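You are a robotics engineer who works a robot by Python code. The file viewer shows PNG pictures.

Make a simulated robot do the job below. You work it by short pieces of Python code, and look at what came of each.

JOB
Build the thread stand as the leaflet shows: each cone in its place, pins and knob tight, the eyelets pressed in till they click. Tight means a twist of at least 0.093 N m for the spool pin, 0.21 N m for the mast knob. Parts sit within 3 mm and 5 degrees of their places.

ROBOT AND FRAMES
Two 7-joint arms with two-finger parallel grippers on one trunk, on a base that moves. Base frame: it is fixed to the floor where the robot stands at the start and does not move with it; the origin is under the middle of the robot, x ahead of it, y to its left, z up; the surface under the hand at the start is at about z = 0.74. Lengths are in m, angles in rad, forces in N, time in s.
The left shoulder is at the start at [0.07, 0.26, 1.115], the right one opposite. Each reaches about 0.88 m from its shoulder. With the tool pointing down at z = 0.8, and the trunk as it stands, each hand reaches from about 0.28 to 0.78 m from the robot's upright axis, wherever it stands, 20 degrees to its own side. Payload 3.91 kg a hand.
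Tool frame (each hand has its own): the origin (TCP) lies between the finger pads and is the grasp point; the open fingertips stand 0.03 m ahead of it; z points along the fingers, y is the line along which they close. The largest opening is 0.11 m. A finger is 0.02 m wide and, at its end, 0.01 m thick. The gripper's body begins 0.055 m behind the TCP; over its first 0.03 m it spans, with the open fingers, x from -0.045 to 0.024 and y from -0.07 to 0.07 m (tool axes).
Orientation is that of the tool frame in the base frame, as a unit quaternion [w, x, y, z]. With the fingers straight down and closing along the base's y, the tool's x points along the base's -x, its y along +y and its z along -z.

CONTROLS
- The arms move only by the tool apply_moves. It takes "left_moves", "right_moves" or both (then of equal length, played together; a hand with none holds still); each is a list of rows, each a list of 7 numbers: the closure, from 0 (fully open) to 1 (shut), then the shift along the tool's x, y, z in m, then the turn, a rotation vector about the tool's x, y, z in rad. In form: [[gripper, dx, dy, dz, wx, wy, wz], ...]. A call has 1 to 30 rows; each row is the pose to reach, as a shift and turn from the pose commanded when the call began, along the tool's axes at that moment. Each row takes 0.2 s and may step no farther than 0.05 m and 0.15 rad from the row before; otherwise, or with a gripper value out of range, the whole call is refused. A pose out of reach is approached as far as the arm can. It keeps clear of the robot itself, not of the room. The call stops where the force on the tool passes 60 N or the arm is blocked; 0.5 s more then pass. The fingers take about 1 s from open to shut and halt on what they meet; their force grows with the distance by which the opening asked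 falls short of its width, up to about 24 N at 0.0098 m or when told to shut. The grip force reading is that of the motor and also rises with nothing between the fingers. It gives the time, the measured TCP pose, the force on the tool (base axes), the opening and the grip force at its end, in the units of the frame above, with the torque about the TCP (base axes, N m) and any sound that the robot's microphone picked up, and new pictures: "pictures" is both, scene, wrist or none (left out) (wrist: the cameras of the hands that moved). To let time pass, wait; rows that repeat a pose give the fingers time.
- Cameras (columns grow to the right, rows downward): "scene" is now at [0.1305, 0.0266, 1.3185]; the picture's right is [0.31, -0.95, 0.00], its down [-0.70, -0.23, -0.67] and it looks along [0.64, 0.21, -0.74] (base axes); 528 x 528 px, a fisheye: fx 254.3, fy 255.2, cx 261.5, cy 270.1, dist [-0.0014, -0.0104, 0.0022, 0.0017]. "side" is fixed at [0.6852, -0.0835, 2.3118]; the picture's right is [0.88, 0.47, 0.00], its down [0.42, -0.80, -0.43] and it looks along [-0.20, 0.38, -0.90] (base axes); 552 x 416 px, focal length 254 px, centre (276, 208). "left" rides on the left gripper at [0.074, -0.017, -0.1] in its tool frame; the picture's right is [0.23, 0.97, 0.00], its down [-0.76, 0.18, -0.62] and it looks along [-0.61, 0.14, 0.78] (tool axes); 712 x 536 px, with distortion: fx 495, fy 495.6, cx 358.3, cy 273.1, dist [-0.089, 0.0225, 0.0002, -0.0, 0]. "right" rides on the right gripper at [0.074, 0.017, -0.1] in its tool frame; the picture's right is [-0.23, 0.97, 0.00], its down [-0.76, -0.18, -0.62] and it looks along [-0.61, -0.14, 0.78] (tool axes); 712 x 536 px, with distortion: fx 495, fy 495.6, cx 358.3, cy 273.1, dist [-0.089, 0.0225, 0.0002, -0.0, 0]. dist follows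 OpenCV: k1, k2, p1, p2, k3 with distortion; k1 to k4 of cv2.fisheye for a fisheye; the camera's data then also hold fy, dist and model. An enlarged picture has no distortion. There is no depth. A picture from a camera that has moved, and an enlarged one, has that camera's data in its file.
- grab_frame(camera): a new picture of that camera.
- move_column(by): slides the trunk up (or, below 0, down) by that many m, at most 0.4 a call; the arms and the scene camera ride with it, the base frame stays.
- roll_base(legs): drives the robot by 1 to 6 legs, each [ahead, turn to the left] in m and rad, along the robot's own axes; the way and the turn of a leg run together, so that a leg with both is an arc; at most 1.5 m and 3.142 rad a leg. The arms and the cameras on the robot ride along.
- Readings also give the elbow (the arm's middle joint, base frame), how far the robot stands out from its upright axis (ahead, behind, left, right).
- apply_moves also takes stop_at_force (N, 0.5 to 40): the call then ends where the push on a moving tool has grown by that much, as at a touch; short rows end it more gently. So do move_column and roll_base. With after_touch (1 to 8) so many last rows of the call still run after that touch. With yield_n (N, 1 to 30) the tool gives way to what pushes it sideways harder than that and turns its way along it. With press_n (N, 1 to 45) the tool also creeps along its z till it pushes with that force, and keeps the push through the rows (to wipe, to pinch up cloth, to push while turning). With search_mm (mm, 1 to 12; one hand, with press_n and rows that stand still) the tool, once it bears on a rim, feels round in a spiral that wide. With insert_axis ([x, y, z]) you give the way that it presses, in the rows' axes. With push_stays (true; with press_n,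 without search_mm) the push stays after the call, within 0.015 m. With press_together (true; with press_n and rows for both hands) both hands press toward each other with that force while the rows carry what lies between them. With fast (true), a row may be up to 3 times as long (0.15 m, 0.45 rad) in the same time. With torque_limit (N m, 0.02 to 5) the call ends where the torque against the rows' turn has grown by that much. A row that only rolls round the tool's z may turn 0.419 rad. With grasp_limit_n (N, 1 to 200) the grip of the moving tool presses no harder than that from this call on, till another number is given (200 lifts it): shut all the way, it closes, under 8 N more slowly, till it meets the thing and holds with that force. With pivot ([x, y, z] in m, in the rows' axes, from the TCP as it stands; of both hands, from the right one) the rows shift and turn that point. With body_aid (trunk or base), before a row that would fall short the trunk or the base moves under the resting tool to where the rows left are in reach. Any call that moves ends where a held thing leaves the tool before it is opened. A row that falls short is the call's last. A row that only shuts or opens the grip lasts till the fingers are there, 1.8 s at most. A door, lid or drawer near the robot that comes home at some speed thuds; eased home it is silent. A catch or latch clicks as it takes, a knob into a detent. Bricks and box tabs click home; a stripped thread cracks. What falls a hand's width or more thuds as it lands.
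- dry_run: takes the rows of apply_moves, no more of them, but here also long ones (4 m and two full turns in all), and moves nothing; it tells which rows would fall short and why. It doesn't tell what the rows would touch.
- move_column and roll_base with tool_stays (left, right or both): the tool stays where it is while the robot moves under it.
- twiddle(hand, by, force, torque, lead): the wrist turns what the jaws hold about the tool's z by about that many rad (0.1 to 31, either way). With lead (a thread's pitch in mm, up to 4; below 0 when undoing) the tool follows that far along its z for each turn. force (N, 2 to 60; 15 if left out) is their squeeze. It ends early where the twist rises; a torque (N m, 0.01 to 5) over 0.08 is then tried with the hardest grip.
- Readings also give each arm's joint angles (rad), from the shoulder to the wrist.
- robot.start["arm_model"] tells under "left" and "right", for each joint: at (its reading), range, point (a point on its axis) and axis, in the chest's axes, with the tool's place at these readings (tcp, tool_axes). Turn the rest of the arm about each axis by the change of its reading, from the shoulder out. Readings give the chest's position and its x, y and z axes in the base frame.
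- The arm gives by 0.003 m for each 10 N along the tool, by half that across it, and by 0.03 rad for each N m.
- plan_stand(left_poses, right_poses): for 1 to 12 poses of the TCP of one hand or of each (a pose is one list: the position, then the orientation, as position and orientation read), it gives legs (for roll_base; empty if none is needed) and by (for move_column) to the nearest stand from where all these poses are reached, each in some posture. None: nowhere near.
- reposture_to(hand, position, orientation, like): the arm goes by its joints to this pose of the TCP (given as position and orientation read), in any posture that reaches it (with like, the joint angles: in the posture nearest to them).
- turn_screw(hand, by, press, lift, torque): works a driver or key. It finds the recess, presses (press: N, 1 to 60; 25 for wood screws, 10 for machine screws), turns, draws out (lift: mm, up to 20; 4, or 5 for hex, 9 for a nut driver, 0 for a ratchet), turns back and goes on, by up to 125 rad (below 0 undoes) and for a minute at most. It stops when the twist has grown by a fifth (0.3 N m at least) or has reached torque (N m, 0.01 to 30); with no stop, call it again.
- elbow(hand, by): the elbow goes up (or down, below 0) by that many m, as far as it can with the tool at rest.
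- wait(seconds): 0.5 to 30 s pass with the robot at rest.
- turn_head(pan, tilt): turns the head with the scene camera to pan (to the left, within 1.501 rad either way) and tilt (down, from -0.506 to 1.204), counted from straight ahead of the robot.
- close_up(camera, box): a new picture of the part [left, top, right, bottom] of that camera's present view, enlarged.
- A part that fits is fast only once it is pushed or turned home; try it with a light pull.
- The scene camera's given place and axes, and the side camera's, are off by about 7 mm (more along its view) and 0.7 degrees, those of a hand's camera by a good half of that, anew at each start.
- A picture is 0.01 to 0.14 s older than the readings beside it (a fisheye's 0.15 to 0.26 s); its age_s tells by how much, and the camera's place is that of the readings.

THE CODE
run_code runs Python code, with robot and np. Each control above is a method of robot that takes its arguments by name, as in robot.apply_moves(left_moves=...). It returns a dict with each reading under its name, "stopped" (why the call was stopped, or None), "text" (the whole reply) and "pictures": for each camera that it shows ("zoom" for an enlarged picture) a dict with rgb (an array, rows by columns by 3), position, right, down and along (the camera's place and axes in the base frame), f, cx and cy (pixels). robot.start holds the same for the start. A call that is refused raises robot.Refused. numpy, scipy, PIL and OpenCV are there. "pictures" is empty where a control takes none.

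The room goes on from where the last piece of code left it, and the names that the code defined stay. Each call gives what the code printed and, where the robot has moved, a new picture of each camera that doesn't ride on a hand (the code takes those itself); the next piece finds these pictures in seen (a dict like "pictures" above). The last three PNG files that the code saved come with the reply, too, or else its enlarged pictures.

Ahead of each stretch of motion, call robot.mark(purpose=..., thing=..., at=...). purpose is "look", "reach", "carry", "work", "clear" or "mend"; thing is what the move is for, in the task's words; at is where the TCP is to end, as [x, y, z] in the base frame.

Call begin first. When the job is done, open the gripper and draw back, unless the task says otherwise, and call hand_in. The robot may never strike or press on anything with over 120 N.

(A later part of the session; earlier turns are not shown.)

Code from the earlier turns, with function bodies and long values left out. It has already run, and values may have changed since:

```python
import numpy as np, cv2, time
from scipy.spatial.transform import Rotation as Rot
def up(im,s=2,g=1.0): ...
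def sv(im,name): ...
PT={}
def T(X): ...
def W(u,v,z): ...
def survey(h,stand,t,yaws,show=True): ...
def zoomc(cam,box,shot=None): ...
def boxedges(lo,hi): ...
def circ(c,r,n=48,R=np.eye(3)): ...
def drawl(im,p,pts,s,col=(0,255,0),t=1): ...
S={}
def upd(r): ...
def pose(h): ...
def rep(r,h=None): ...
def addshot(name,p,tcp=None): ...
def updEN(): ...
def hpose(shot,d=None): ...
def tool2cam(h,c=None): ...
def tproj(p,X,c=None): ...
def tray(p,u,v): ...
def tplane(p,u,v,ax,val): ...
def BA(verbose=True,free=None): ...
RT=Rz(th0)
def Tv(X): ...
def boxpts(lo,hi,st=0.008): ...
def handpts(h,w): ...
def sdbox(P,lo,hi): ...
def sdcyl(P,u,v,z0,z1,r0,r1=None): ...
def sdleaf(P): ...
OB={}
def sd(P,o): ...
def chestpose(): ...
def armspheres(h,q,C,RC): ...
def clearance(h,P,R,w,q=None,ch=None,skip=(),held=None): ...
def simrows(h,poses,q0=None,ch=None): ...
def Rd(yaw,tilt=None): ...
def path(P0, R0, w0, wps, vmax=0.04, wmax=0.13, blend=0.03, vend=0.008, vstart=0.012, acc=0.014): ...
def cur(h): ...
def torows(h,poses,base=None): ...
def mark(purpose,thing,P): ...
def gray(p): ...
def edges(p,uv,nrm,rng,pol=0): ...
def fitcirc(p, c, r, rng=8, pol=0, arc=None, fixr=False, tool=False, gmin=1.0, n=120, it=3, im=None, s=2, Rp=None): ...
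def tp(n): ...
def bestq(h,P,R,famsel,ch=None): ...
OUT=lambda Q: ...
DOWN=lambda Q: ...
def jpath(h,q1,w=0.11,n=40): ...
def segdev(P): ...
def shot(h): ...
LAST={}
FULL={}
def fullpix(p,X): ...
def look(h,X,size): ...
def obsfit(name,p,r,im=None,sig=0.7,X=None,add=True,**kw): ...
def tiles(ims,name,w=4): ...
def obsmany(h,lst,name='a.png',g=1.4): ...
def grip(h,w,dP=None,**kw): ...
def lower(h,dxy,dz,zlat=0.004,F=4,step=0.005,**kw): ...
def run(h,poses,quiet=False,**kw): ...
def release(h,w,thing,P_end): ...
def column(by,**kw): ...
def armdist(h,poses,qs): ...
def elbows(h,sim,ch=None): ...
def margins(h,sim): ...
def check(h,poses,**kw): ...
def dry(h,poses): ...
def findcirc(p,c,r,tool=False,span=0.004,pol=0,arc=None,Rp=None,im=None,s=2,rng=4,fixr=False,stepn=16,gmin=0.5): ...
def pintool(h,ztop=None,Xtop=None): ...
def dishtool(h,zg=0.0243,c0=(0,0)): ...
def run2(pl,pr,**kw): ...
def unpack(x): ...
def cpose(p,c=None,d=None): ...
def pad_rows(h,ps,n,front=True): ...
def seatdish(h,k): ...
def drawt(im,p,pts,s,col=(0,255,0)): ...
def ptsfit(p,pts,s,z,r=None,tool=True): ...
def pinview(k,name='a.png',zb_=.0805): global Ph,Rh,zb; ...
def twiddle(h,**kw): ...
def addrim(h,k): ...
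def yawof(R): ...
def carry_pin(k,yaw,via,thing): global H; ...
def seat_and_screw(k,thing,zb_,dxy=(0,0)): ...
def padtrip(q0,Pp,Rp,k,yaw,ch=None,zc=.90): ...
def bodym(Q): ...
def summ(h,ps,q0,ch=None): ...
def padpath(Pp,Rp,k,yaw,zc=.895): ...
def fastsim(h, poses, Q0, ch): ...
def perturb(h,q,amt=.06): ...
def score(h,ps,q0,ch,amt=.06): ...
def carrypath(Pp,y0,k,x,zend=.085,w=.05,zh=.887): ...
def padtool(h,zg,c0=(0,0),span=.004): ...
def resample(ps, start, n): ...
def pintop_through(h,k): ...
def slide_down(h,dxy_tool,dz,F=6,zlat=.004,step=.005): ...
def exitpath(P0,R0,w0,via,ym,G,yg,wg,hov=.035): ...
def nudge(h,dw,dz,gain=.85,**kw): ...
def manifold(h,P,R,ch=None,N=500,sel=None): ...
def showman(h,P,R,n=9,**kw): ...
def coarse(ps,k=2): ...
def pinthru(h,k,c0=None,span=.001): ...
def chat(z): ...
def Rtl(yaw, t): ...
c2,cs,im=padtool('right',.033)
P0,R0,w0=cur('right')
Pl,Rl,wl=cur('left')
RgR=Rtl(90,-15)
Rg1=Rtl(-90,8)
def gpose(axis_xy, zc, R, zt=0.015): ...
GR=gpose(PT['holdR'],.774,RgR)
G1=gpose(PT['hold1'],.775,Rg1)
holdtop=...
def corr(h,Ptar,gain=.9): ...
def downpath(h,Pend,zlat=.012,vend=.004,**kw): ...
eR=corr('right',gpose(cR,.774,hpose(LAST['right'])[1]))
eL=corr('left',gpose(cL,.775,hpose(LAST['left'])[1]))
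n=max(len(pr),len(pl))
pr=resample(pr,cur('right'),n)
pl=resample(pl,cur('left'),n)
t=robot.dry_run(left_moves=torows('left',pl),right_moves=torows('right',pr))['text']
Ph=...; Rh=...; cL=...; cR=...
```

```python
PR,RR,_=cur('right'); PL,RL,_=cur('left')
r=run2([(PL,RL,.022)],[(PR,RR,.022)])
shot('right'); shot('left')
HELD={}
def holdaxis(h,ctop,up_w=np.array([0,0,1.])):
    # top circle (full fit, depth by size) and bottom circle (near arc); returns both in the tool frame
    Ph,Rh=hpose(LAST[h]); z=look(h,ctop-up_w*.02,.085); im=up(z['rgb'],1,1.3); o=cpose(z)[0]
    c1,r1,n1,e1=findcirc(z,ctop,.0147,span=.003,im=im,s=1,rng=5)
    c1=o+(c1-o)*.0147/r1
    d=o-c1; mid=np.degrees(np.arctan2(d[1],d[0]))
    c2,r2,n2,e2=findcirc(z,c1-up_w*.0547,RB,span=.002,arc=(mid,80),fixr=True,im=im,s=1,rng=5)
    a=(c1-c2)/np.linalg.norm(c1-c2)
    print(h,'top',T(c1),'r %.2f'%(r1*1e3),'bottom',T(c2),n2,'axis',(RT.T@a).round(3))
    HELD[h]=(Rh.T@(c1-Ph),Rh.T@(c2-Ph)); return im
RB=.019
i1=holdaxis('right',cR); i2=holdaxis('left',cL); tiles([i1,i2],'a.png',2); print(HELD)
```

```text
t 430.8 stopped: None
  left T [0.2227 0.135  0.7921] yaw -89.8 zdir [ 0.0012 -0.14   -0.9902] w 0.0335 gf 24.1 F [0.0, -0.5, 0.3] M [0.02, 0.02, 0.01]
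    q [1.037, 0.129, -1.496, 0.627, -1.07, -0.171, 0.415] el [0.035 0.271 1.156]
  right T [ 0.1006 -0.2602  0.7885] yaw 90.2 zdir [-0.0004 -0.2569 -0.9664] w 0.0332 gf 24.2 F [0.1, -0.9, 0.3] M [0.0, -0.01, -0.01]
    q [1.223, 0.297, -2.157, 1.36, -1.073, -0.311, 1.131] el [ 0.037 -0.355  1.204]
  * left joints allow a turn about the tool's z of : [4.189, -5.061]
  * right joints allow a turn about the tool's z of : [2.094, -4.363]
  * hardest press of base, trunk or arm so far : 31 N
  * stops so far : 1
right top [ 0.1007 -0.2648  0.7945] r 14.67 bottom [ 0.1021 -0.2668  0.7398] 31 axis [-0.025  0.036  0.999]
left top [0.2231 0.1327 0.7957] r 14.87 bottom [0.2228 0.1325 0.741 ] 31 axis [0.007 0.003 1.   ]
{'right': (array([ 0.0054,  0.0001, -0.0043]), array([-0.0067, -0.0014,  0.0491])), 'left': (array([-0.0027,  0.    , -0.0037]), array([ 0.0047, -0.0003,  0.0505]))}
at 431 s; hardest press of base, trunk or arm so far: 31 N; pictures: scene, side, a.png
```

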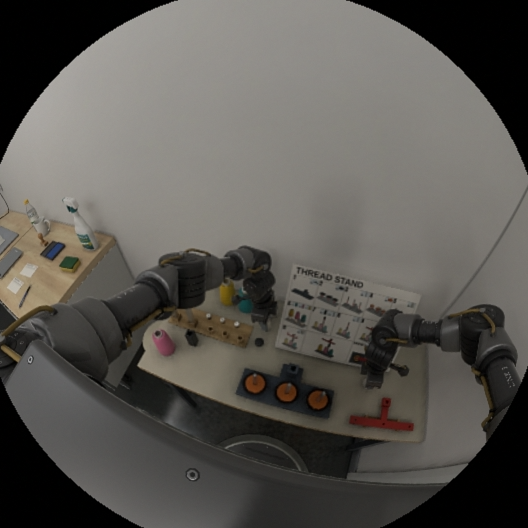

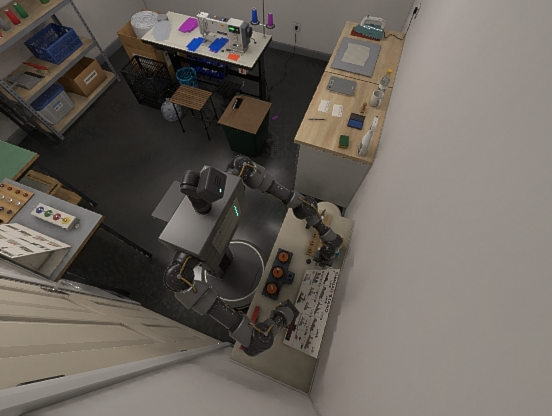

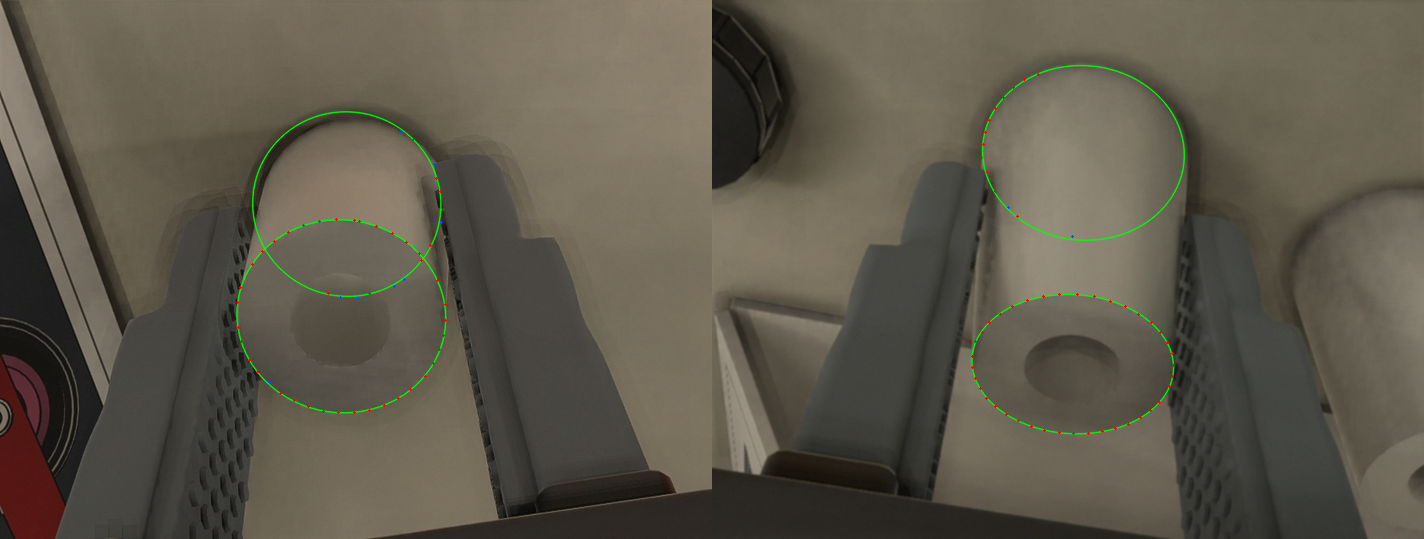

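```python
def holdaxis(h,ctop,L=.0547,rt=.0147,rb=None,half=75,size=.085,span=.002):
    rb=rb or RB; up_w=np.array([0,0,1.])
    Ph,Rh=hpose(LAST[h]); z=look(h,ctop-up_w*.02,size); im=up(z['rgb'],1,1.3); o=cpose(z)[0]
    c1,r1,n1,e1=findcirc(z,ctop,rt,span=.003,im=im,s=1,rng=5)
    c1=o+(c1-o)*rt/r1
    c2,r2,n2,e2=findcirc(z,c1-up_w*L,rb,span=span,arc=(0,half),fixr=True,im=im,s=1,rng=4)
    a=(c1-c2)/np.linalg.norm(c1-c2)
    print(h,'top',T(c1),'r %.2f'%(r1*1e3),'bottom',T(c2),n2,'axis',(RT.T@a).round(3))
    HELD[h]=(Rh.T@(c1-Ph),Rh.T@(c2-Ph)); return im
i1=holdaxis('right',cR); i2=holdaxis('left',cL); tiles([i1,i2],'a.png',2); print(HELD)
def conepts(top,bot,rt,rb,n=16,m=5):
    a=(top-bot)/np.linalg.norm(top-bot); x=np.cross(a,[0,1,0]); x/=np.linalg.norm(x); y=np.cross(a,x); t=np.linspace(0,2*np.pi,n,endpoint=False)
    return np.vstack([bot+(top-bot)*f+(rb+(rt-rb)*f)*(np.outer(np.cos(t),x)+np.outer(np.sin(t),y)) for f in np.linspace(0,1,m)])
HP={}
for h,c in (('right',cR),('left',cL)):
    Ph,Rh=hpose(LAST[h]); t_=HELD[h][0]; HELD[h]=(t_,t_-Rh.T@[0,0,.0547]); HP[h]=conepts(*HELD[h],.0147,.019)
OB.pop('holdR',None); OB.pop('hold1',None)
PR,RR,wR=cur('right'); PL,RL,wL=cur('left')
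def over(h,k,R,gap):
    return PT['top'+k]+[0,0,gap]-R@HELD[h][1]
HR=over('right','R',RR,.008); HL=over('left','L',RL,.008); print(T(HR),T(HL))
pr=path(PR,RR,wR,[(PR+[0,0,.11],None,None,.06),(HR+[0,0,.012],None,None,.012),(HR,None,None)],vend=.005)
pl=path(PL,RL,wL,[(PL+[0,0,.11],None,None,.06),(HL+[0,0,.012],None,None,.012),(HL,None,None)],vend=.005)
n=max(len(pr),len(pl)); pr=resample(pr,cur('right'),n); pl=resample(pl,cur('left'),n)
ext=lambda p:p+[(p[-1][0]-[0,0,z],p[-1][1],p[-1][2]) for z in (.03,.06,.088)]
print(n,robot.dry_run(left_moves=torows('left',ext(pl)),right_moves=torows('right',ext(pr)))['text'])
check('right',pr,held=HP['right'],thr=.025); check('left',pl,held=HP['left'],thr=.025)
```

```text
right top [ 0.1007 -0.2648  0.7945] r 14.67 bottom [ 0.1008 -0.265   0.7398] 43 axis [-0.     0.003  1.   ]
left top [0.2231 0.1327 0.7957] r 14.87 bottom [0.2227 0.1325 0.741 ] 41 axis [0.007 0.003 1.   ]
{'right': (array([ 0.0054,  0.0001, -0.0043]), array([-0.0085, -0.    ,  0.0486])), 'left': (array([-0.0027,  0.    , -0.0037]), array([ 0.0048, -0.0004,  0.0505]))}
[-0.0003 -0.0947  0.9069] [-0.0003  0.1034  0.9084]
11 every row is in reach
 check right 11 rows; ik err max 0.0001 q end [ 1.36 -0.03 -2.02  1.81 -1.45 -0.24  1.89] | held-pinR 15mm@10, held-table 16mm@0
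   margins [1.56 0.37 0.42 0.67 0.01 1.7  1.11] elbow v -0.37 -0.23 z 1.22 1.27
 check left 11 rows; ik err max 0.0001 q end [ 1.06  0.41 -1.57  2.03 -1.44 -0.51  1.57] | body-leaf 15mm@2, held-pinL 15mm@10, held-table 17mm@0, arm-leaf 37mm@0
   margins [1.85 0.57 1.   0.47 0.01 1.49 1.42] elbow v 0.28 0.38 z 1.16 1.19
at 431 s; hardest press of base, trunk or arm so far: 31 N; pictures: scene, side, a.png
```

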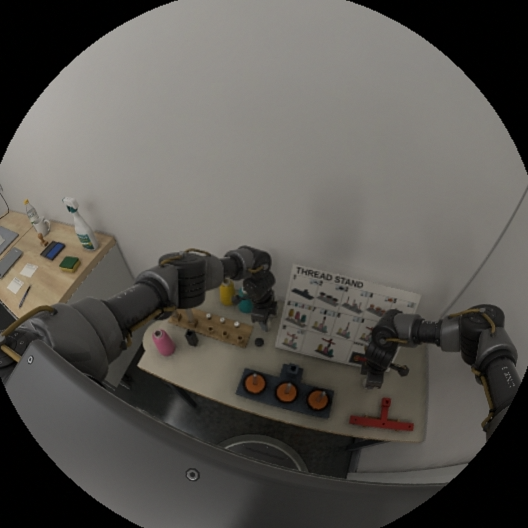

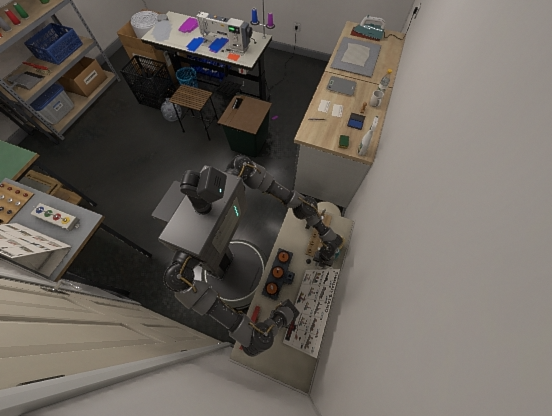

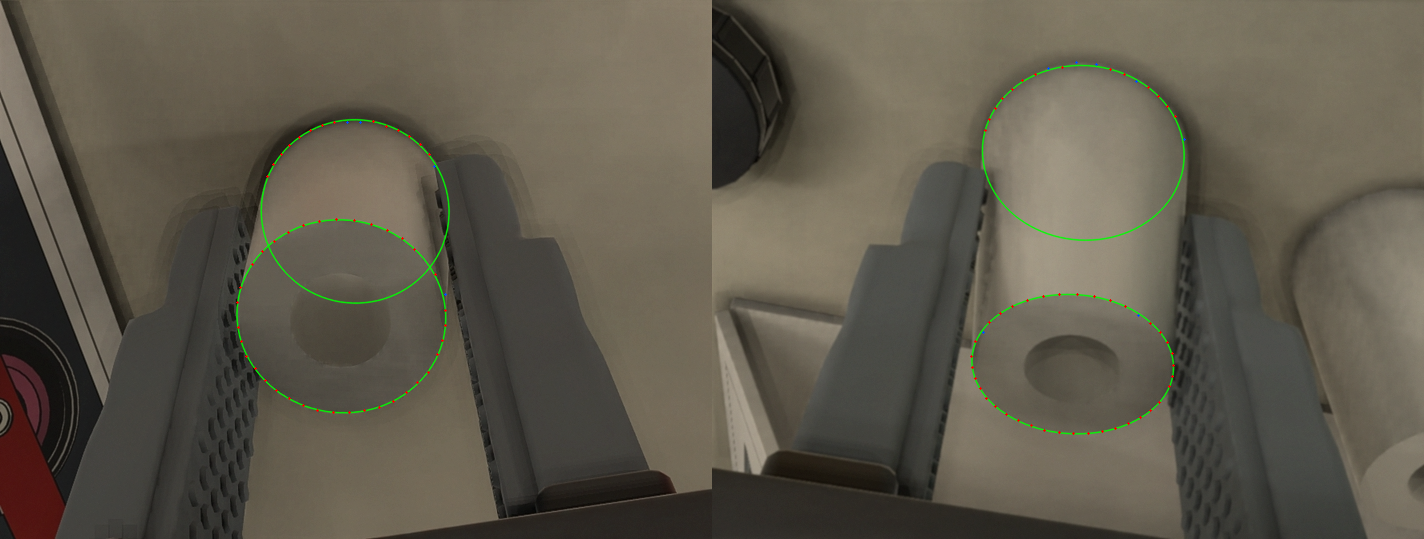

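```python
mark('carry','cone holders',HR-[0,0,.086])
r=run2(pl,pr)
shot('right'); shot('left'); ims=[]
for h in ('right','left'):
    Ph,Rh=hpose(LAST[h]); ims.append(holdaxis(h,Ph+Rh@HELD[h][0]))
print(HELD)
tiles(ims+[FULL['right']['rgb'],FULL['left']['rgb']],'a.png',2)
```

```text
t 433.5 stopped: None
  left T [-0.0024  0.1042  0.9083] yaw -90.3 zdir [ 0.0049 -0.1389 -0.9903] w 0.0335 gf 24.0 F [-0.6, 0.9, -0.2] M [0.01, 0.02, 0.03]
    q [1.255, 0.377, -1.873, 2.053, -1.176, -0.468, 1.609] el [0.052 0.362 1.23 ]
  right T [-0.0036 -0.096   0.9082] yaw 90.2 zdir [-0.0004 -0.2569 -0.9664] w 0.0332 gf 23.8 F [0.2, 0.0, -0.5] M [0.01, 0.02, -0.01]
    q [1.456, -0.082, -2.171, 1.852, -1.276, -0.18, 1.93] el [ 0.072 -0.213  1.291]
  * left joints allow a turn about the tool's z of : [4.712, -1.396]
  * right joints allow a turn about the tool's z of : [1.047, -5.061]
  * hardest press of base, trunk or arm so far : 31 N
  * stops so far : 1
right top [-0.003 -0.101  0.914] r 14.70 bottom [-0.0031 -0.1014  0.8593] 51 axis [0.001 0.007 1.   ]
left top [-0.0017  0.1021  0.9121] r 14.72 bottom [-0.0015  0.1027  0.8574] 59 axis [-0.003 -0.01   1.   ]
{'right': (array([ 0.0054,  0.    , -0.0043]), array([-0.0082,  0.    ,  0.0487])), 'left': (array([-0.0026,  0.    , -0.0039]), array([ 0.0056, -0.0001,  0.0502]))}
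at 433 s; hardest press of base, trunk or arm so far: 31 N; pictures: scene, side, a.png
```

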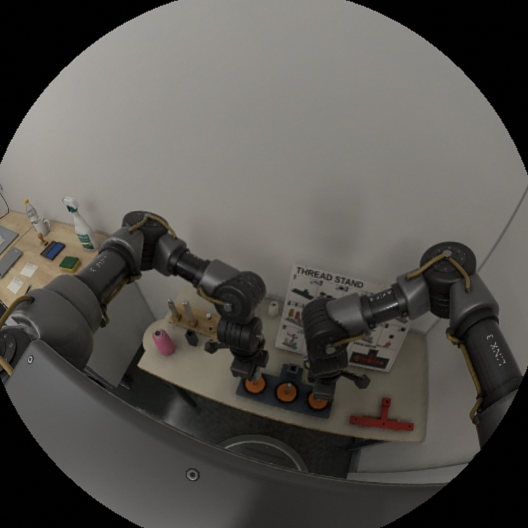

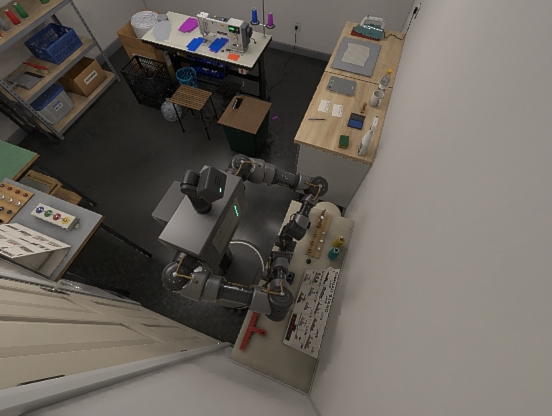

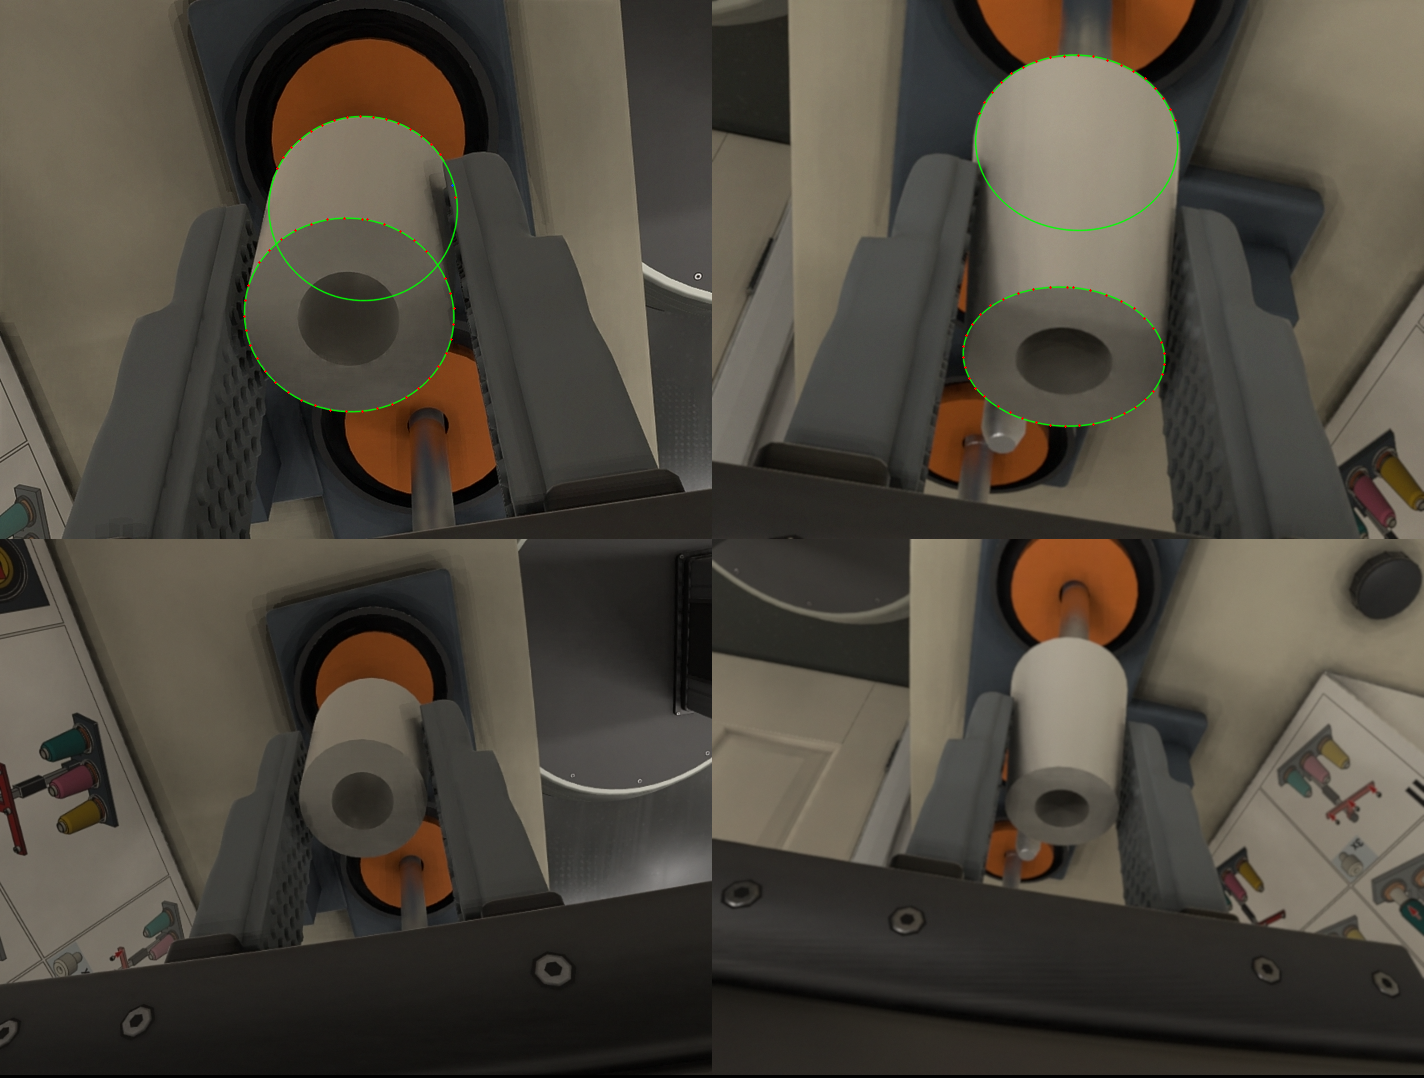

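```python
def dishaxis(h,k,half=100):
    z=look(h,PT['rim'+k],.11); im=up(z['rgb'],1,2.0)
    c1,r1,n1,e1=findcirc(z,PT['rim'+k],.040,span=.0025,arc=(0,half),im=im,s=1,rng=3)
    cp=PT['rim'+k].copy(); cp[2]=.7725
    c2,r2,n2,e2=findcirc(z,cp,.029,span=.0025,arc=(90,15),im=im,s=1,rng=3,fixr=True) if False else (cp,0,0,0)
    print(h,k,'rim',T(c1),'r %.2f'%(r1*1e3),n1,'map',tp('rim'+k)); 
    for zz,rr in ((.7725,.029),(.7725,.006),(.81,.006)): drawl(im,z,circ([c1[0],c1[1],zz],rr),1,(0,255,255))
    return c1,im
aR,i1=dishaxis('right','R'); aL,i2=dishaxis('left','L'); tiles([i1,i2],'a.png',2)
for h,a in (('right',aR),('left',aL)):
    Ph,Rh=hpose(LAST[h]); print(h,(RT.T@(a-(Ph+Rh@HELD[h][1]))*1e3).round(1))
```

```text
right R rim [-0.0004 -0.1002  0.7694] r 39.94 55 map [-0.0001 -0.0989  0.7694]
left L rim [0.0028 0.0999 0.7694] r 40.31 22 map [-0.0001  0.1013  0.7694]
right [  2.6   1.2 -89.9]
left [  4.3  -2.8 -88. ]
at 433 s; hardest press of base, trunk or arm so far: 31 N; pictures: a.png
```

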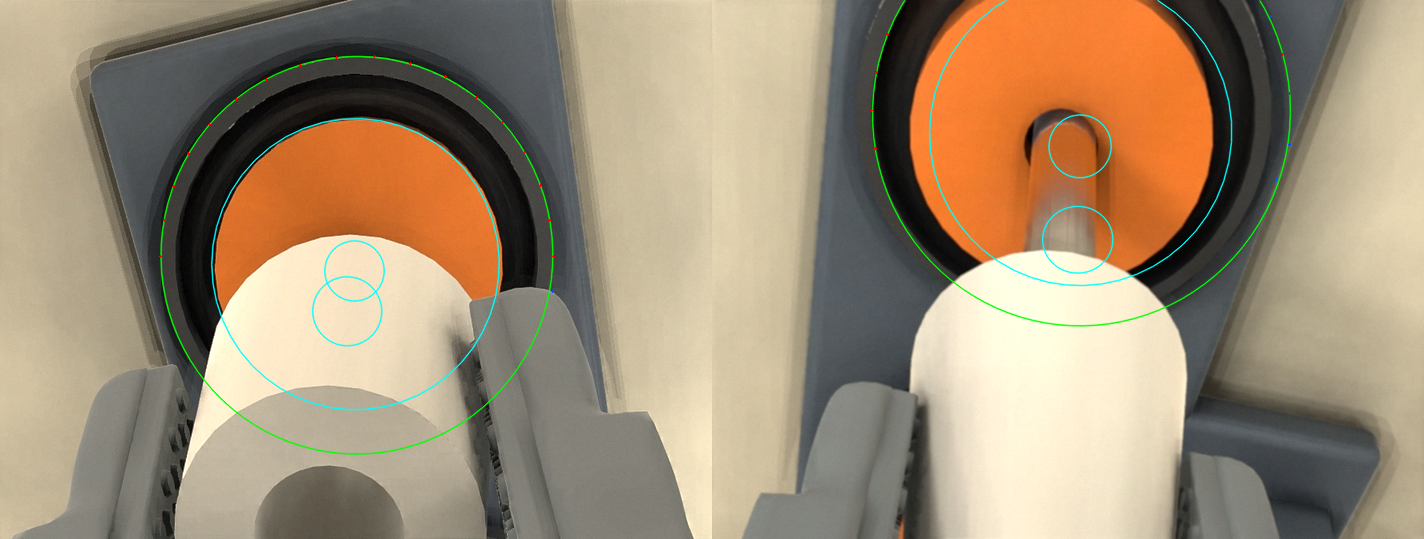

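```python
def padaxis(h,k,arc=(0,130),zz=.7725):
    cp=PT['rim'+k].copy(); cp[2]=zz
    z=look(h,cp,.11); im=up(z['rgb'],1,1.6)
    c2,r2,n2,e2=findcirc(z,cp,.029,span=.003,arc=arc,im=im,s=1,rng=3)
    c0=c2.copy(); c0[2]=.7694
    c1,r1,n1,e1=findcirc(z,c0,.040,span=.001,arc=arc,im=im,s=1,rng=3,fixr=True)
    print(h,k,'pad',T(c2),'r %.2f'%(r2*1e3),n2,'rim',T(c1),n1,'map',tp('rim'+k))
    for zz,rr in ((.7725,.006),(.80,.006)): drawl(im,z,circ([c1[0],c1[1],zz],rr),1,(0,255,255))
    return c1,c2,im
aL,pL_,i2=padaxis('left','L',arc=(180,150)); sv(i2,'a.png')
Ph,Rh=hpose(LAST['left']); print((RT.T@(aL-(Ph+Rh@HELD['left'][1]))*1e3).round(1))
```

```text
left L pad [-0.0008  0.099   0.7725] r 29.11 48 rim [-0.0007  0.0999  0.7694] 29 map [-0.0001  0.1013  0.7694]
[  0.8  -2.8 -88. ]
at 433 s; hardest press of base, trunk or arm so far: 31 N; pictures: a.png
```

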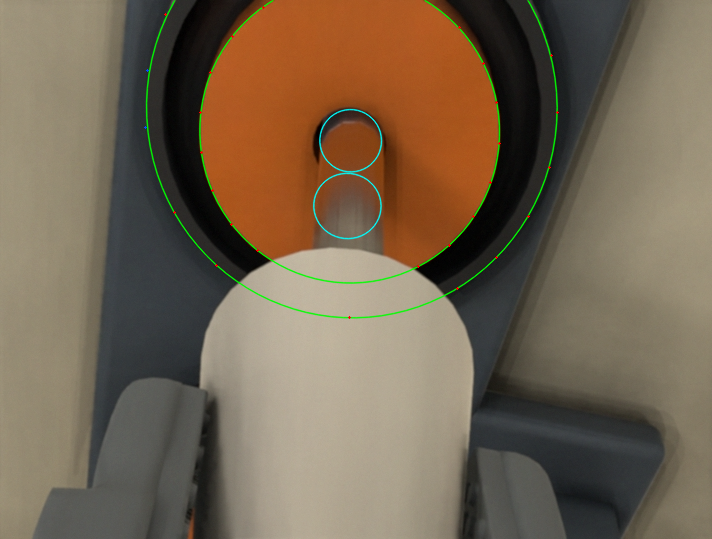

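```python
def nudgeps(h,dw,dz,gain=.85):
    P,R,w=cur(h); d=np.array([dw[0],dw[1],0.])*gain
    return [(P+d*.8-[0,0,dz*.5],R,w),(P+d-[0,0,dz],R,w)]
dR=RT@np.array([.0026,.0012,0]); dL=RT@np.array([.0012,-.0028,0])
r=run2(nudgeps('left',dL,.004),nudgeps('right',dR,.005))
shot('right'); shot('left')
aR,i1=dishaxis('right','R'); aL,pL_,i2=padaxis('left','L',arc=(180,150)); tiles([i1,i2],'a.png',2)
E={}
for h,a in (('right',aR),('left',aL)):
    Ph,Rh=hpose(LAST[h]); E[h]=a-(Ph+Rh@HELD[h][1]); print(h,(RT.T@E[h]*1e3).round(1))
```

```text
t 434.3 stopped: None
  left T [-0.0022  0.1015  0.9044] yaw -90.3 zdir [ 0.0049 -0.1389 -0.9903] w 0.0335 gf 24.4 F [0.3, 0.5, -0.1] M [0.0, 0.01, 0.0]
    q [1.246, 0.37, -1.873, 2.035, -1.171, -0.469, 1.595] el [0.053 0.361 1.224]
  right T [-0.0018 -0.095   0.9031] yaw 90.2 zdir [ 0.001  -0.2557 -0.9668] w 0.0332 gf 24.1 F [0.4, 0.3, -0.4] M [-0.01, 0.01, 0.0]
    q [1.447, -0.084, -2.176, 1.833, -1.271, -0.185, 1.916] el [ 0.07  -0.21   1.288]
  * left joints allow a turn about the tool's z of : [4.712, -1.396]
  * right joints allow a turn about the tool's z of : [1.047, -5.061]
  * hardest press of base, trunk or arm so far : 31 N
  * stops so far : 1
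right R rim [-0.0004 -0.0993  0.7694] r 40.14 56 map [-0.0001 -0.0989  0.7694]
left L pad [-0.0017  0.0985  0.7725] r 29.10 46 rim [-0.0016  0.0993  0.7694] 30 map [-0.0001  0.1013  0.7694]
right [  1.2   0.6 -85.7]
left [  0.1  -0.7 -84.1]
at 434 s; hardest press of base, trunk or arm so far: 31 N; pictures: scene, side, a.png
```

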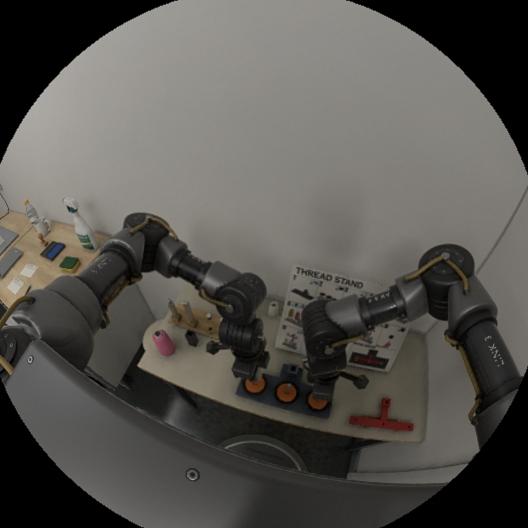

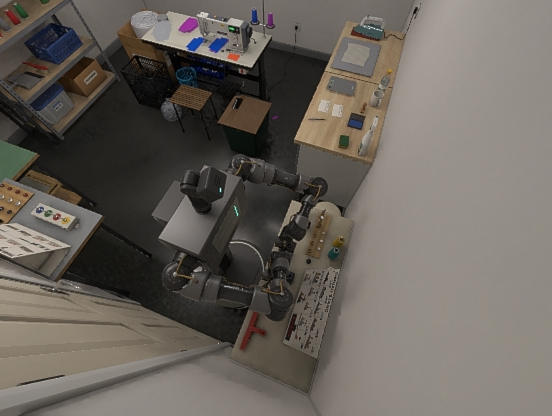

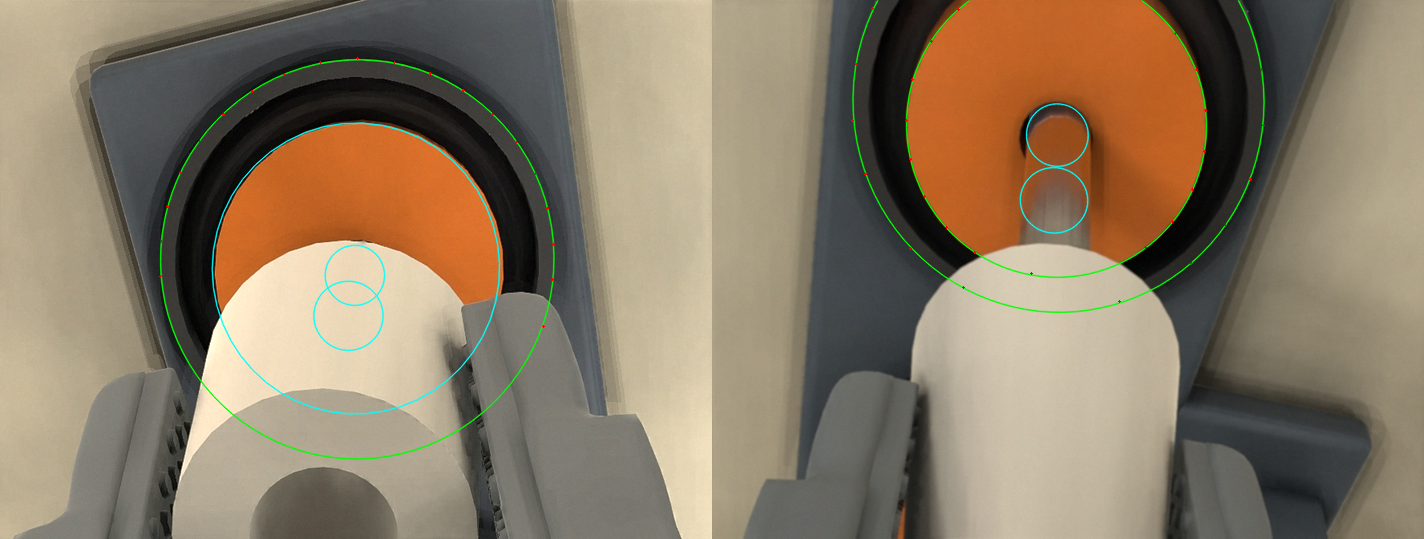

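```python
def slideps(h,dw,dz,n,gain=.6,zlat=.004):
    P,R,w=cur(h); d=np.array([dw[0],dw[1],0.])*gain
    return [(P+d*.8-[0,0,zlat*.4],R,w),(P+d-[0,0,zlat],R,w)]+[(P+d-[0,0,zlat+(dz-zlat)*(i+1)/n],R,w) for i in range(n)]
pl=slideps('left',E['left'],.0805,15); pr=slideps('right',E['right'],.082,15)
t=robot.dry_run(left_moves=torows('left',pl),right_moves=torows('right',pr))['text']; print(t)
if 'every row' in t:
    r=run2(pl,pr,stop_at_force=7)
    shot('right'); shot('left'); ims=[]
    for h in ('right','left'):
        Ph,Rh=hpose(LAST[h]); ims.append(holdaxis(h,Ph+Rh@HELD[h][0]))
    print(HELD); tiles(ims,'a.png',2)
```

```text
every row is in reach
t 438.2 stopped: None
  left T [-0.0015  0.1016  0.8247] yaw -90.3 zdir [ 0.0062 -0.1404 -0.9901] w 0.0335 gf 24.2 F [1.2, 0.6, 2.4] M [0.04, 0.0, 0.0]
    q [1.086, 0.367, -1.904, 1.812, -1.011, -0.536, 1.335] el [0.026 0.359 1.173]
  right T [-0.0023 -0.0955  0.8236] yaw 90.2 zdir [ 0.0009 -0.2584 -0.966 ] w 0.0332 gf 23.9 F [0.8, -1.0, 6.7] M [-0.01, 0.03, -0.06]
    q [1.278, -0.106, -2.264, 1.595, -1.183, -0.267, 1.758] el [ 0.054 -0.204  1.219]
  * left joints allow a turn about the tool's z of : [4.538, -1.745]
  * right joints allow a turn about the tool's z of : [1.222, -4.887]
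  * hardest press of base, trunk or arm so far : 31 N
  * stops so far : 1
right top [-0.0021 -0.0999  0.8293] r 14.70 bottom [-0.0021 -0.1003  0.7746] 51 axis [0.    0.008 1.   ]
left top [-0.0011  0.1     0.8291] r 14.74 bottom [-0.0009  0.1002  0.7744] 60 axis [-0.003 -0.004  1.   ]
{'right': (array([ 0.0054,  0.    , -0.0043]), array([-0.0083, -0.    ,  0.0486])), 'left': (array([-0.0023,  0.    , -0.0041]), array([ 0.0055, -0.0001,  0.05  ]))}
at 438 s; hardest press of base, trunk or arm so far: 31 N; pictures: scene, side, a.png
```

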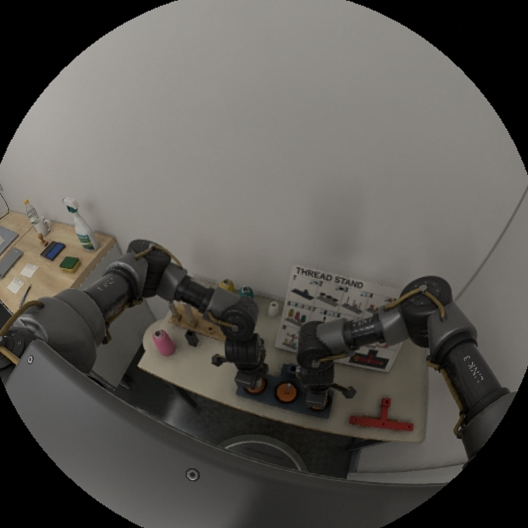

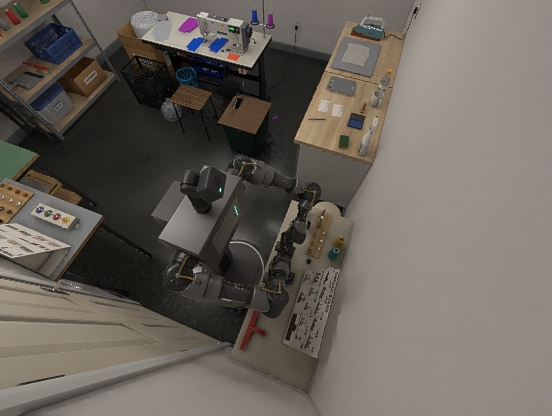

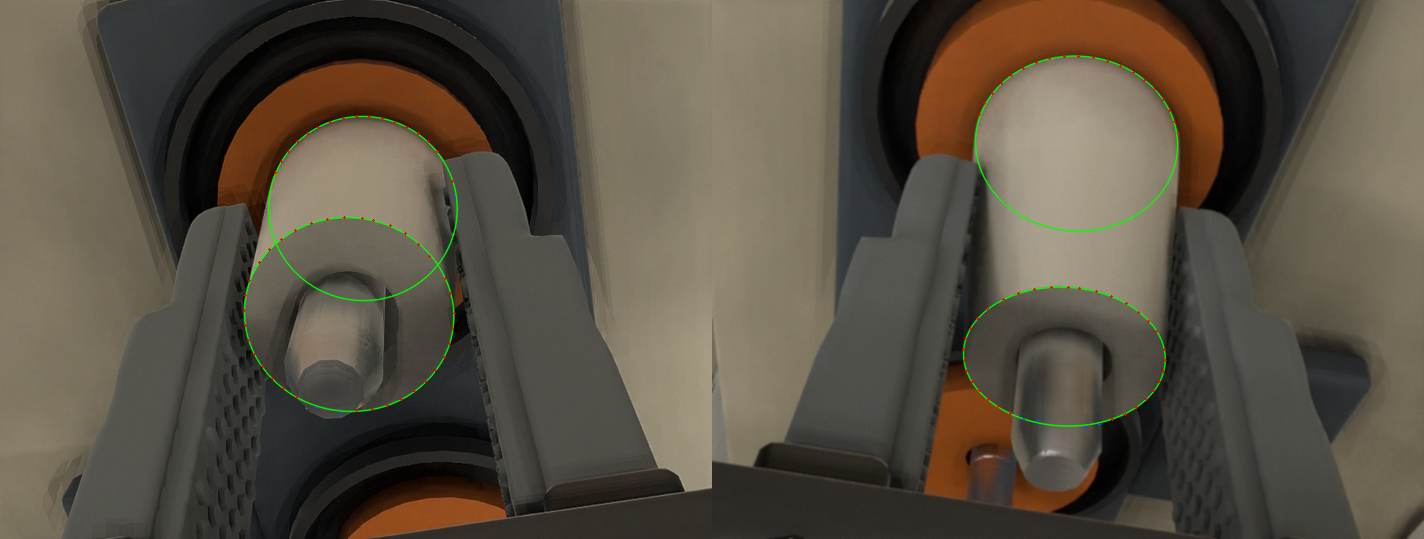

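```python
for k in 'LR': OB['hold'+k+'p']=('cyl',*tp('top'+k)[:2],.774,.829,.019,.0147)
def bestm(h,P,R,ch):
    Q,Et,m=manifold(h,P,R,ch=ch,N=300,sel=lambda Q:(Q[:,4]<.0)&(Q[:,2]<-.3))
    if not len(Q): return 'none'
    s=np.minimum(m,bodym(Q)); i=s.argmax(); return '%.2f %s j3 %.1f..%.1f'%(s[i],Q[i].round(2),Q[:,2].min(),Q[:,2].max())
for zt in (1.31,1.28,1.25,1.22):
    ch=chat(zt); print('==',zt)
    for nm,P,R in (('hold2',W(.29,.127,.797),Rtl(-90,10)),('coneT',W(.282,.227,.845),Rd(-90)),('coneY',W(.292,.304,.845),Rd(-90)),('M hi',W(0,0,.915),Rtl(-90,10)),('R hi',W(0,-.1,.965),Rd(-90)),('R lo',W(0,-.1,.88),Rd(-90)),('L hi',W(0,.1,.965),Rd(-90))):
        print(nm,bestm('left',P,R,ch))
for tl in (6,10,14):
  for zc in (.775,.782):
    R=Rtl(-90,tl); G=gpose(PT['hold2'],zc,R); ch=chat(1.25)
    Q,Et,m=manifold('left',G,R,ch=ch,N=300,sel=lambda Q:(Q[:,4]<.0)&(Q[:,2]<-.3)); print(tl,zc)
    if len(Q): check('left',[(G,R,.046),(G+[0,0,.03],R,.046),(G+[0,0,.06],R,.046)],q0=Q[m.argmax()],ch=ch,thr=.03,skip=('hold2','table'))
```

```text
== 1.31
hold2 none
coneT 0.24 [ 0.98  0.15 -0.36  0.49 -1.23 -1.16 -0.26] j3 -1.6..-0.4
coneY 0.33 [ 1.01  0.24 -0.32  0.39 -1.13 -1.13 -0.49] j3 -0.8..-0.3
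M hi 0.43 [ 1.55  0.03 -2.08  1.99 -0.93 -0.28  1.88] j3 -2.5..-1.6
R hi 0.12 [ 1.54 -0.28 -1.84  1.66 -1.32 -0.05  1.95] j3 -1.9..-1.7
R lo 0.13 [ 1.3  -0.27 -1.86  1.47 -1.34 -0.24  1.77] j3 -2.2..-1.7
L hi 0.30 [ 1.66  0.19 -2.04  2.21 -1.15 -0.19  1.98] j3 -2.5..-1.8
== 1.28
hold2 0.03 [ 1.12 -0.03 -0.47  0.07 -0.95 -0.84 -0.47] j3 -0.5..-0.5
coneT 0.20 [ 1.32  0.22 -1.7   0.66 -1.27 -0.01  0.48] j3 -1.7..-1.1
coneY 0.17 [ 1.29  0.26 -1.59  0.44 -1.29 -0.03  0.19] j3 -1.6..-0.8
M hi 0.44 [ 1.61  0.04 -2.05  2.04 -0.95 -0.24  1.94] j3 -2.5..-1.6
R hi 0.11 [ 1.59 -0.27 -1.78  1.69 -1.36 -0.    1.98] j3 -1.8..-1.7
R lo 0.12 [ 1.39 -0.28 -1.86  1.55 -1.33 -0.17  1.85] j3 -2.1..-1.8
L hi 0.26 [ 1.72  0.2  -1.99  2.25 -1.17 -0.12  2.02] j3 -2.5..-1.7
== 1.25
hold2 0.29 [ 1.06  0.02 -0.41  0.32 -1.16 -0.98 -0.26] j3 -0.8..-0.4
coneT 0.15 [ 1.37  0.26 -1.68  0.77 -1.32 -0.02  0.54] j3 -1.7..-1.3
coneY 0.14 [ 1.35  0.33 -1.62  0.61 -1.33 -0.02  0.3 ] j3 -1.6..-0.5
M hi 0.42 [ 1.65  0.06 -1.96  2.09 -1.03 -0.2   1.98] j3 -2.5..-1.6
R hi none
R lo 0.12 [ 1.46 -0.28 -1.84  1.61 -1.34 -0.11  1.9 ] j3 -2.0..-1.7
L hi 0.22 [ 1.78  0.21 -1.93  2.29 -1.2  -0.05  2.05] j3 -2.5..-1.7
== 1.22
hold2 0.19 [ 1.29  0.05 -1.5   0.46 -1.27 -0.01  0.39] j3 -1.5..-0.4
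coneT 0.11 [ 1.42  0.28 -1.69  0.85 -1.36 -0.    0.59] j3 -1.7..-1.5
coneY 0.08 [ 1.4   0.36 -1.6   0.7  -1.39 -0.03  0.35] j3 -1.6..-1.4
M hi 0.38 [ 1.7   0.07 -1.91  2.13 -1.07 -0.14  2.03] j3 -2.5..-1.6
R hi none
R lo 0.12 [ 1.55 -0.28 -1.83  1.66 -1.32 -0.04  1.96] j3 -1.9..-1.7
L hi none
6 0.775
 check left 3 rows; ik err max 0.0000 q end [ 1.11  0.01 -0.35  0.43 -1.39 -1.15 -0.03] | body-leaf 6mm@1, arm-leaf 10mm@0, body-backwall 12mm@0, cam-coneT 14mm@0, arm-backwall 24mm@2
   margins [1.86 0.4  2.16 0.3  0.08 0.86 2.71] elbow v 0.24 0.24 z 1.09 1.11
6 0.782
 check left 3 rows; ik err max 0.0000 q end [ 1.09 -0.   -0.24  0.45 -1.41 -1.25 -0.04] | body-leaf 6mm@0, arm-leaf 10mm@0, body-backwall 12mm@0, cam-coneT 21mm@0, arm-backwall 25mm@2
   margins [1.88 0.4  2.24 0.36 0.06 0.76 2.71] elbow v 0.24 0.24 z 1.08 1.1
10 0.775
 check left 3 rows; ik err max 0.0000 q end [ 1.1   0.03 -0.33  0.44 -1.4  -1.09 -0.03] | cam-coneT 7mm@0, body-leaf 11mm@1, body-backwall 12mm@0, arm-leaf 24mm@0, arm-backwall 25mm@2
   margins [1.87 0.42 2.19 0.29 0.06 0.92 2.69] elbow v 0.25 0.25 z 1.09 1.1
10 0.782
 check left 3 rows; ik err max 0.0000 q end [ 1.11  0.04 -0.37  0.44 -1.44 -1.05  0.01] | body-leaf 11mm@0, body-backwall 12mm@0, cam-coneT 14mm@0, arm-backwall 21mm@2, arm-leaf 24mm@0
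   margins [1.85 0.42 2.15 0.29 0.03 0.96 2.75] elbow v 0.25 0.25 z 1.09 1.11
14 0.775
 check left 3 rows; ik err max 0.0000 q end [ 1.08  0.05 -0.3   0.45 -1.41 -1.03 -0.05] | cam-coneT -1mm@0, body-backwall 12mm@0, body-leaf 16mm@1, arm-backwall 26mm@2, body-coneT 26mm@0, cam-coneY 27mm@0, arm-coneT 33mm@0, arm-leaf 35mm@2
   margins [1.88 0.43 2.23 0.28 0.05 0.98 2.67] elbow v 0.25 0.26 z 1.09 1.1
14 0.782
 check left 3 rows; ik err max 0.0000 q end [ 1.1   0.06 -0.34  0.45 -1.45 -0.99 -0.01] | cam-coneT 6mm@0, body-backwall 12mm@0, body-leaf 16mm@0, arm-backwall 23mm@2, body-coneT 30mm@0, arm-leaf 35mm@1, arm-coneT 39mm@0
   margins [1.87 0.44 2.19 0.28 0.02 1.01 2.72] elbow v 0.25 0.26 z 1.09 1.11
at 438 s; hardest press of base, trunk or arm so far: 31 N; pictures: none, as the robot has not moved
```

```python
PL,RL,wL=cur('left'); ql=np.array(S['left_joint angles']); zt0=S['chest position'][2]
def seq(zt,tv=0):
    D=zt0-zt; ch=chat(zt); up_=np.array([0,0,1.])
    R2=Rot.from_rotvec(RT@np.array([0,-np.radians(tv),0])).as_matrix()@Rtl(-90,9)
    G2=gpose(PT['hold2'],.786,R2)
    p0=path(PL,RL,.05,[(PL+[0,0,.08],None,None,.03),(W(.2,.16,G2[2]+.04+D),R2,.046,.05),(G2+[0,0,.04+D],None,None)])
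    print('p0',dry('left',p0)); q=check('left',p0,thr=.02,skip=('holdLp','pinL'))
    M=W(0,0,.915)
    p1=path(G2+[0,0,.04],R2,.046,[(G2,None,None)])+path(G2,R2,.03,[(G2+[0,0,.04],None,None,.03),(W(.16,.135,.90),None,None,.06),(M+[0,0,.01],None,None,.01),(M,None,None),(M-[0,0,.085],None,None)])
    q=check('left',p1,q0=q,ch=ch,thr=.02,skip=('hold2','pinM','padM','dishM'))
    Pp,Rp=p1[-1][:2]
    for nm,k in (('coneT','R'),('coneY','L'),('coneP','M')):
        G=np.array([*PT[nm][:2],.848]); H=np.array([*PT['top'+k][:2],.968]); Rg=Rd(-90)
        p=path(Pp,Rp,.06,[(np.array([*Pp[:2],.94]),None,None,.03),(G+[0,0,.08],Rg,.07,.04),(G,None,None)])+path(G,Rg,.05,[(G+[0,0,.13],None,None,.05),(H+[0,0,.01],None,None,.01),(H,None,None),(H-[0,0,.085],None,None)])
        sim=simrows('left',p,q,ch); QQ=np.array([a for a,e in sim]); print(nm,'b %.2f'%bodym(QQ).min(),'q@pick',QQ[np.argmin([np.linalg.norm(a[0]-G) for a in p])].round(2))
        q=check('left',p,q0=q,ch=ch,thr=.02,skip=(nm,'pinM','padM','dishM')); Pp,Rp=p[-1][:2]
    return R2
for zt,tv in ((1.25,0),(1.28,4)):
    print('=====',zt,tv); R2=seq(zt,tv); print((RT.T@R2)[:,2])
```

```text
===== 1.25 0
p0 (0, 'every row is in reach')
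 check left 12 rows; ik err max 0.0000 q end [ 1.41  0.1  -1.91  0.72 -1.11  0.28  0.72] | body-leaf 10mm@11, body-backwall 12mm@11, arm-backwall 27mm@11
   margins [1.55 0.5  0.65 0.53 0.3  1.49 1.48] elbow v 0.26 0.39 z 1.18 1.28
 check left 18 rows; ik err max 0.0001 q end [ 1.26  0.11 -1.78  1.9  -1.27 -0.4   1.75] | body-leaf 10mm@0, body-backwall 12mm@0, cam-coneT 20mm@2, arm-leaf 21mm@2, arm-backwall 27mm@0
   margins [1.52 0.43 0.58 0.44 0.08 1.6  1.05] elbow v 0.23 0.37 z 1.13 1.2
coneT b 0.23 q@pick [ 1.44  0.26 -1.9   0.86 -1.21  0.14  0.66]
 check left 35 rows; ik err max 0.0001 q end [ 1.46 -0.27 -1.82  1.62 -1.35 -0.11  1.91] | finger-pinR 19mm@34, arm-backwall 35mm@16
   margins [1.32 0.13 0.66 0.46 0.01 1.64 1.  ] elbow v 0.12 0.36 z 1.14 1.27
coneY b 0.23 q@pick [ 1.48  0.34 -2.06  0.8  -1.12  0.28  0.57]
 check left 35 rows; ik err max 0.0001 q end [ 1.46  0.25 -1.86  2.16 -1.37 -0.26  1.92] | body-backwall 11mm@15, finger-pinL 19mm@34, arm-backwall 25mm@18
   margins [1.25 0.13 0.51 0.21 0.06 1.72 0.95] elbow v 0.12 0.42 z 1.2 1.29
coneP b 0.47 q@pick [ 1.42  1.18 -1.92  2.   -1.14 -0.25  0.79]
 check left 33 rows; ik err max 0.0001 q end [ 1.49 -0.03 -1.86  1.94 -1.33 -0.18  1.98] | 
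   margins [1.24 0.37 0.65 0.09 0.01 1.76 0.91] elbow v 0.21 0.6 z 1.21 1.29
[ 0.     -0.1564 -0.9877]
===== 1.28 4
p0 (0, 'every row is in reach')
 check left 12 rows; ik err max 0.0001 q end [ 1.35  0.14 -1.88  0.79 -1.02  0.15  0.73] | body-leaf 10mm@11, body-backwall 17mm@11, arm-leaf 36mm@11
   margins [1.61 0.54 0.68 0.52 0.3  1.48 1.48] elbow v 0.27 0.39 z 1.18 1.26
 check left 17 rows; ik err max 0.0001 q end [ 1.21  0.1  -1.83  1.87 -1.23 -0.53  1.71] | body-leaf 10mm@0, body-backwall 17mm@0, cam-coneT 19mm@2, arm-leaf 22mm@0
   margins [1.57 0.47 0.63 0.45 0.09 1.48 1.06] elbow v 0.25 0.38 z 1.14 1.21
coneT b 0.23 q@pick [ 1.39  0.22 -1.93  0.77 -1.16  0.15  0.63]
 check left 35 rows; ik err max 0.0001 q end [ 1.39 -0.27 -1.85  1.56 -1.34 -0.17  1.85] | finger-pinR 19mm@34, arm-backwall 35mm@16
   margins [1.37 0.13 0.64 0.48 0.01 1.51 1.03] elbow v 0.12 0.36 z 1.15 1.28
coneY b 0.23 q@pick [ 1.41  0.3  -2.07  0.7  -1.08  0.3   0.54]
 check left 35 rows; ik err max 0.0001 q end [ 1.39  0.25 -1.88  2.1  -1.35 -0.33  1.86] | body-backwall 11mm@15, finger-pinL 19mm@34, arm-backwall 25mm@18
   margins [1.31 0.13 0.49 0.25 0.05 1.68 0.98] elbow v 0.12 0.42 z 1.2 1.3
coneP b 0.48 q@pick [ 1.34  1.16 -1.92  1.94 -1.07 -0.28  0.75]
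 check left 33 rows; ik err max 0.0001 q end [ 1.41 -0.02 -1.88  1.88 -1.33 -0.25  1.92] | 
   margins [1.33 0.38 0.64 0.13 0.05 1.72 0.95] elbow v 0.21 0.6 z 1.21 1.29
[ 0.0689 -0.1564 -0.9853]
at 438 s; hardest press of base, trunk or arm so far: 31 N; pictures: scene, side
```

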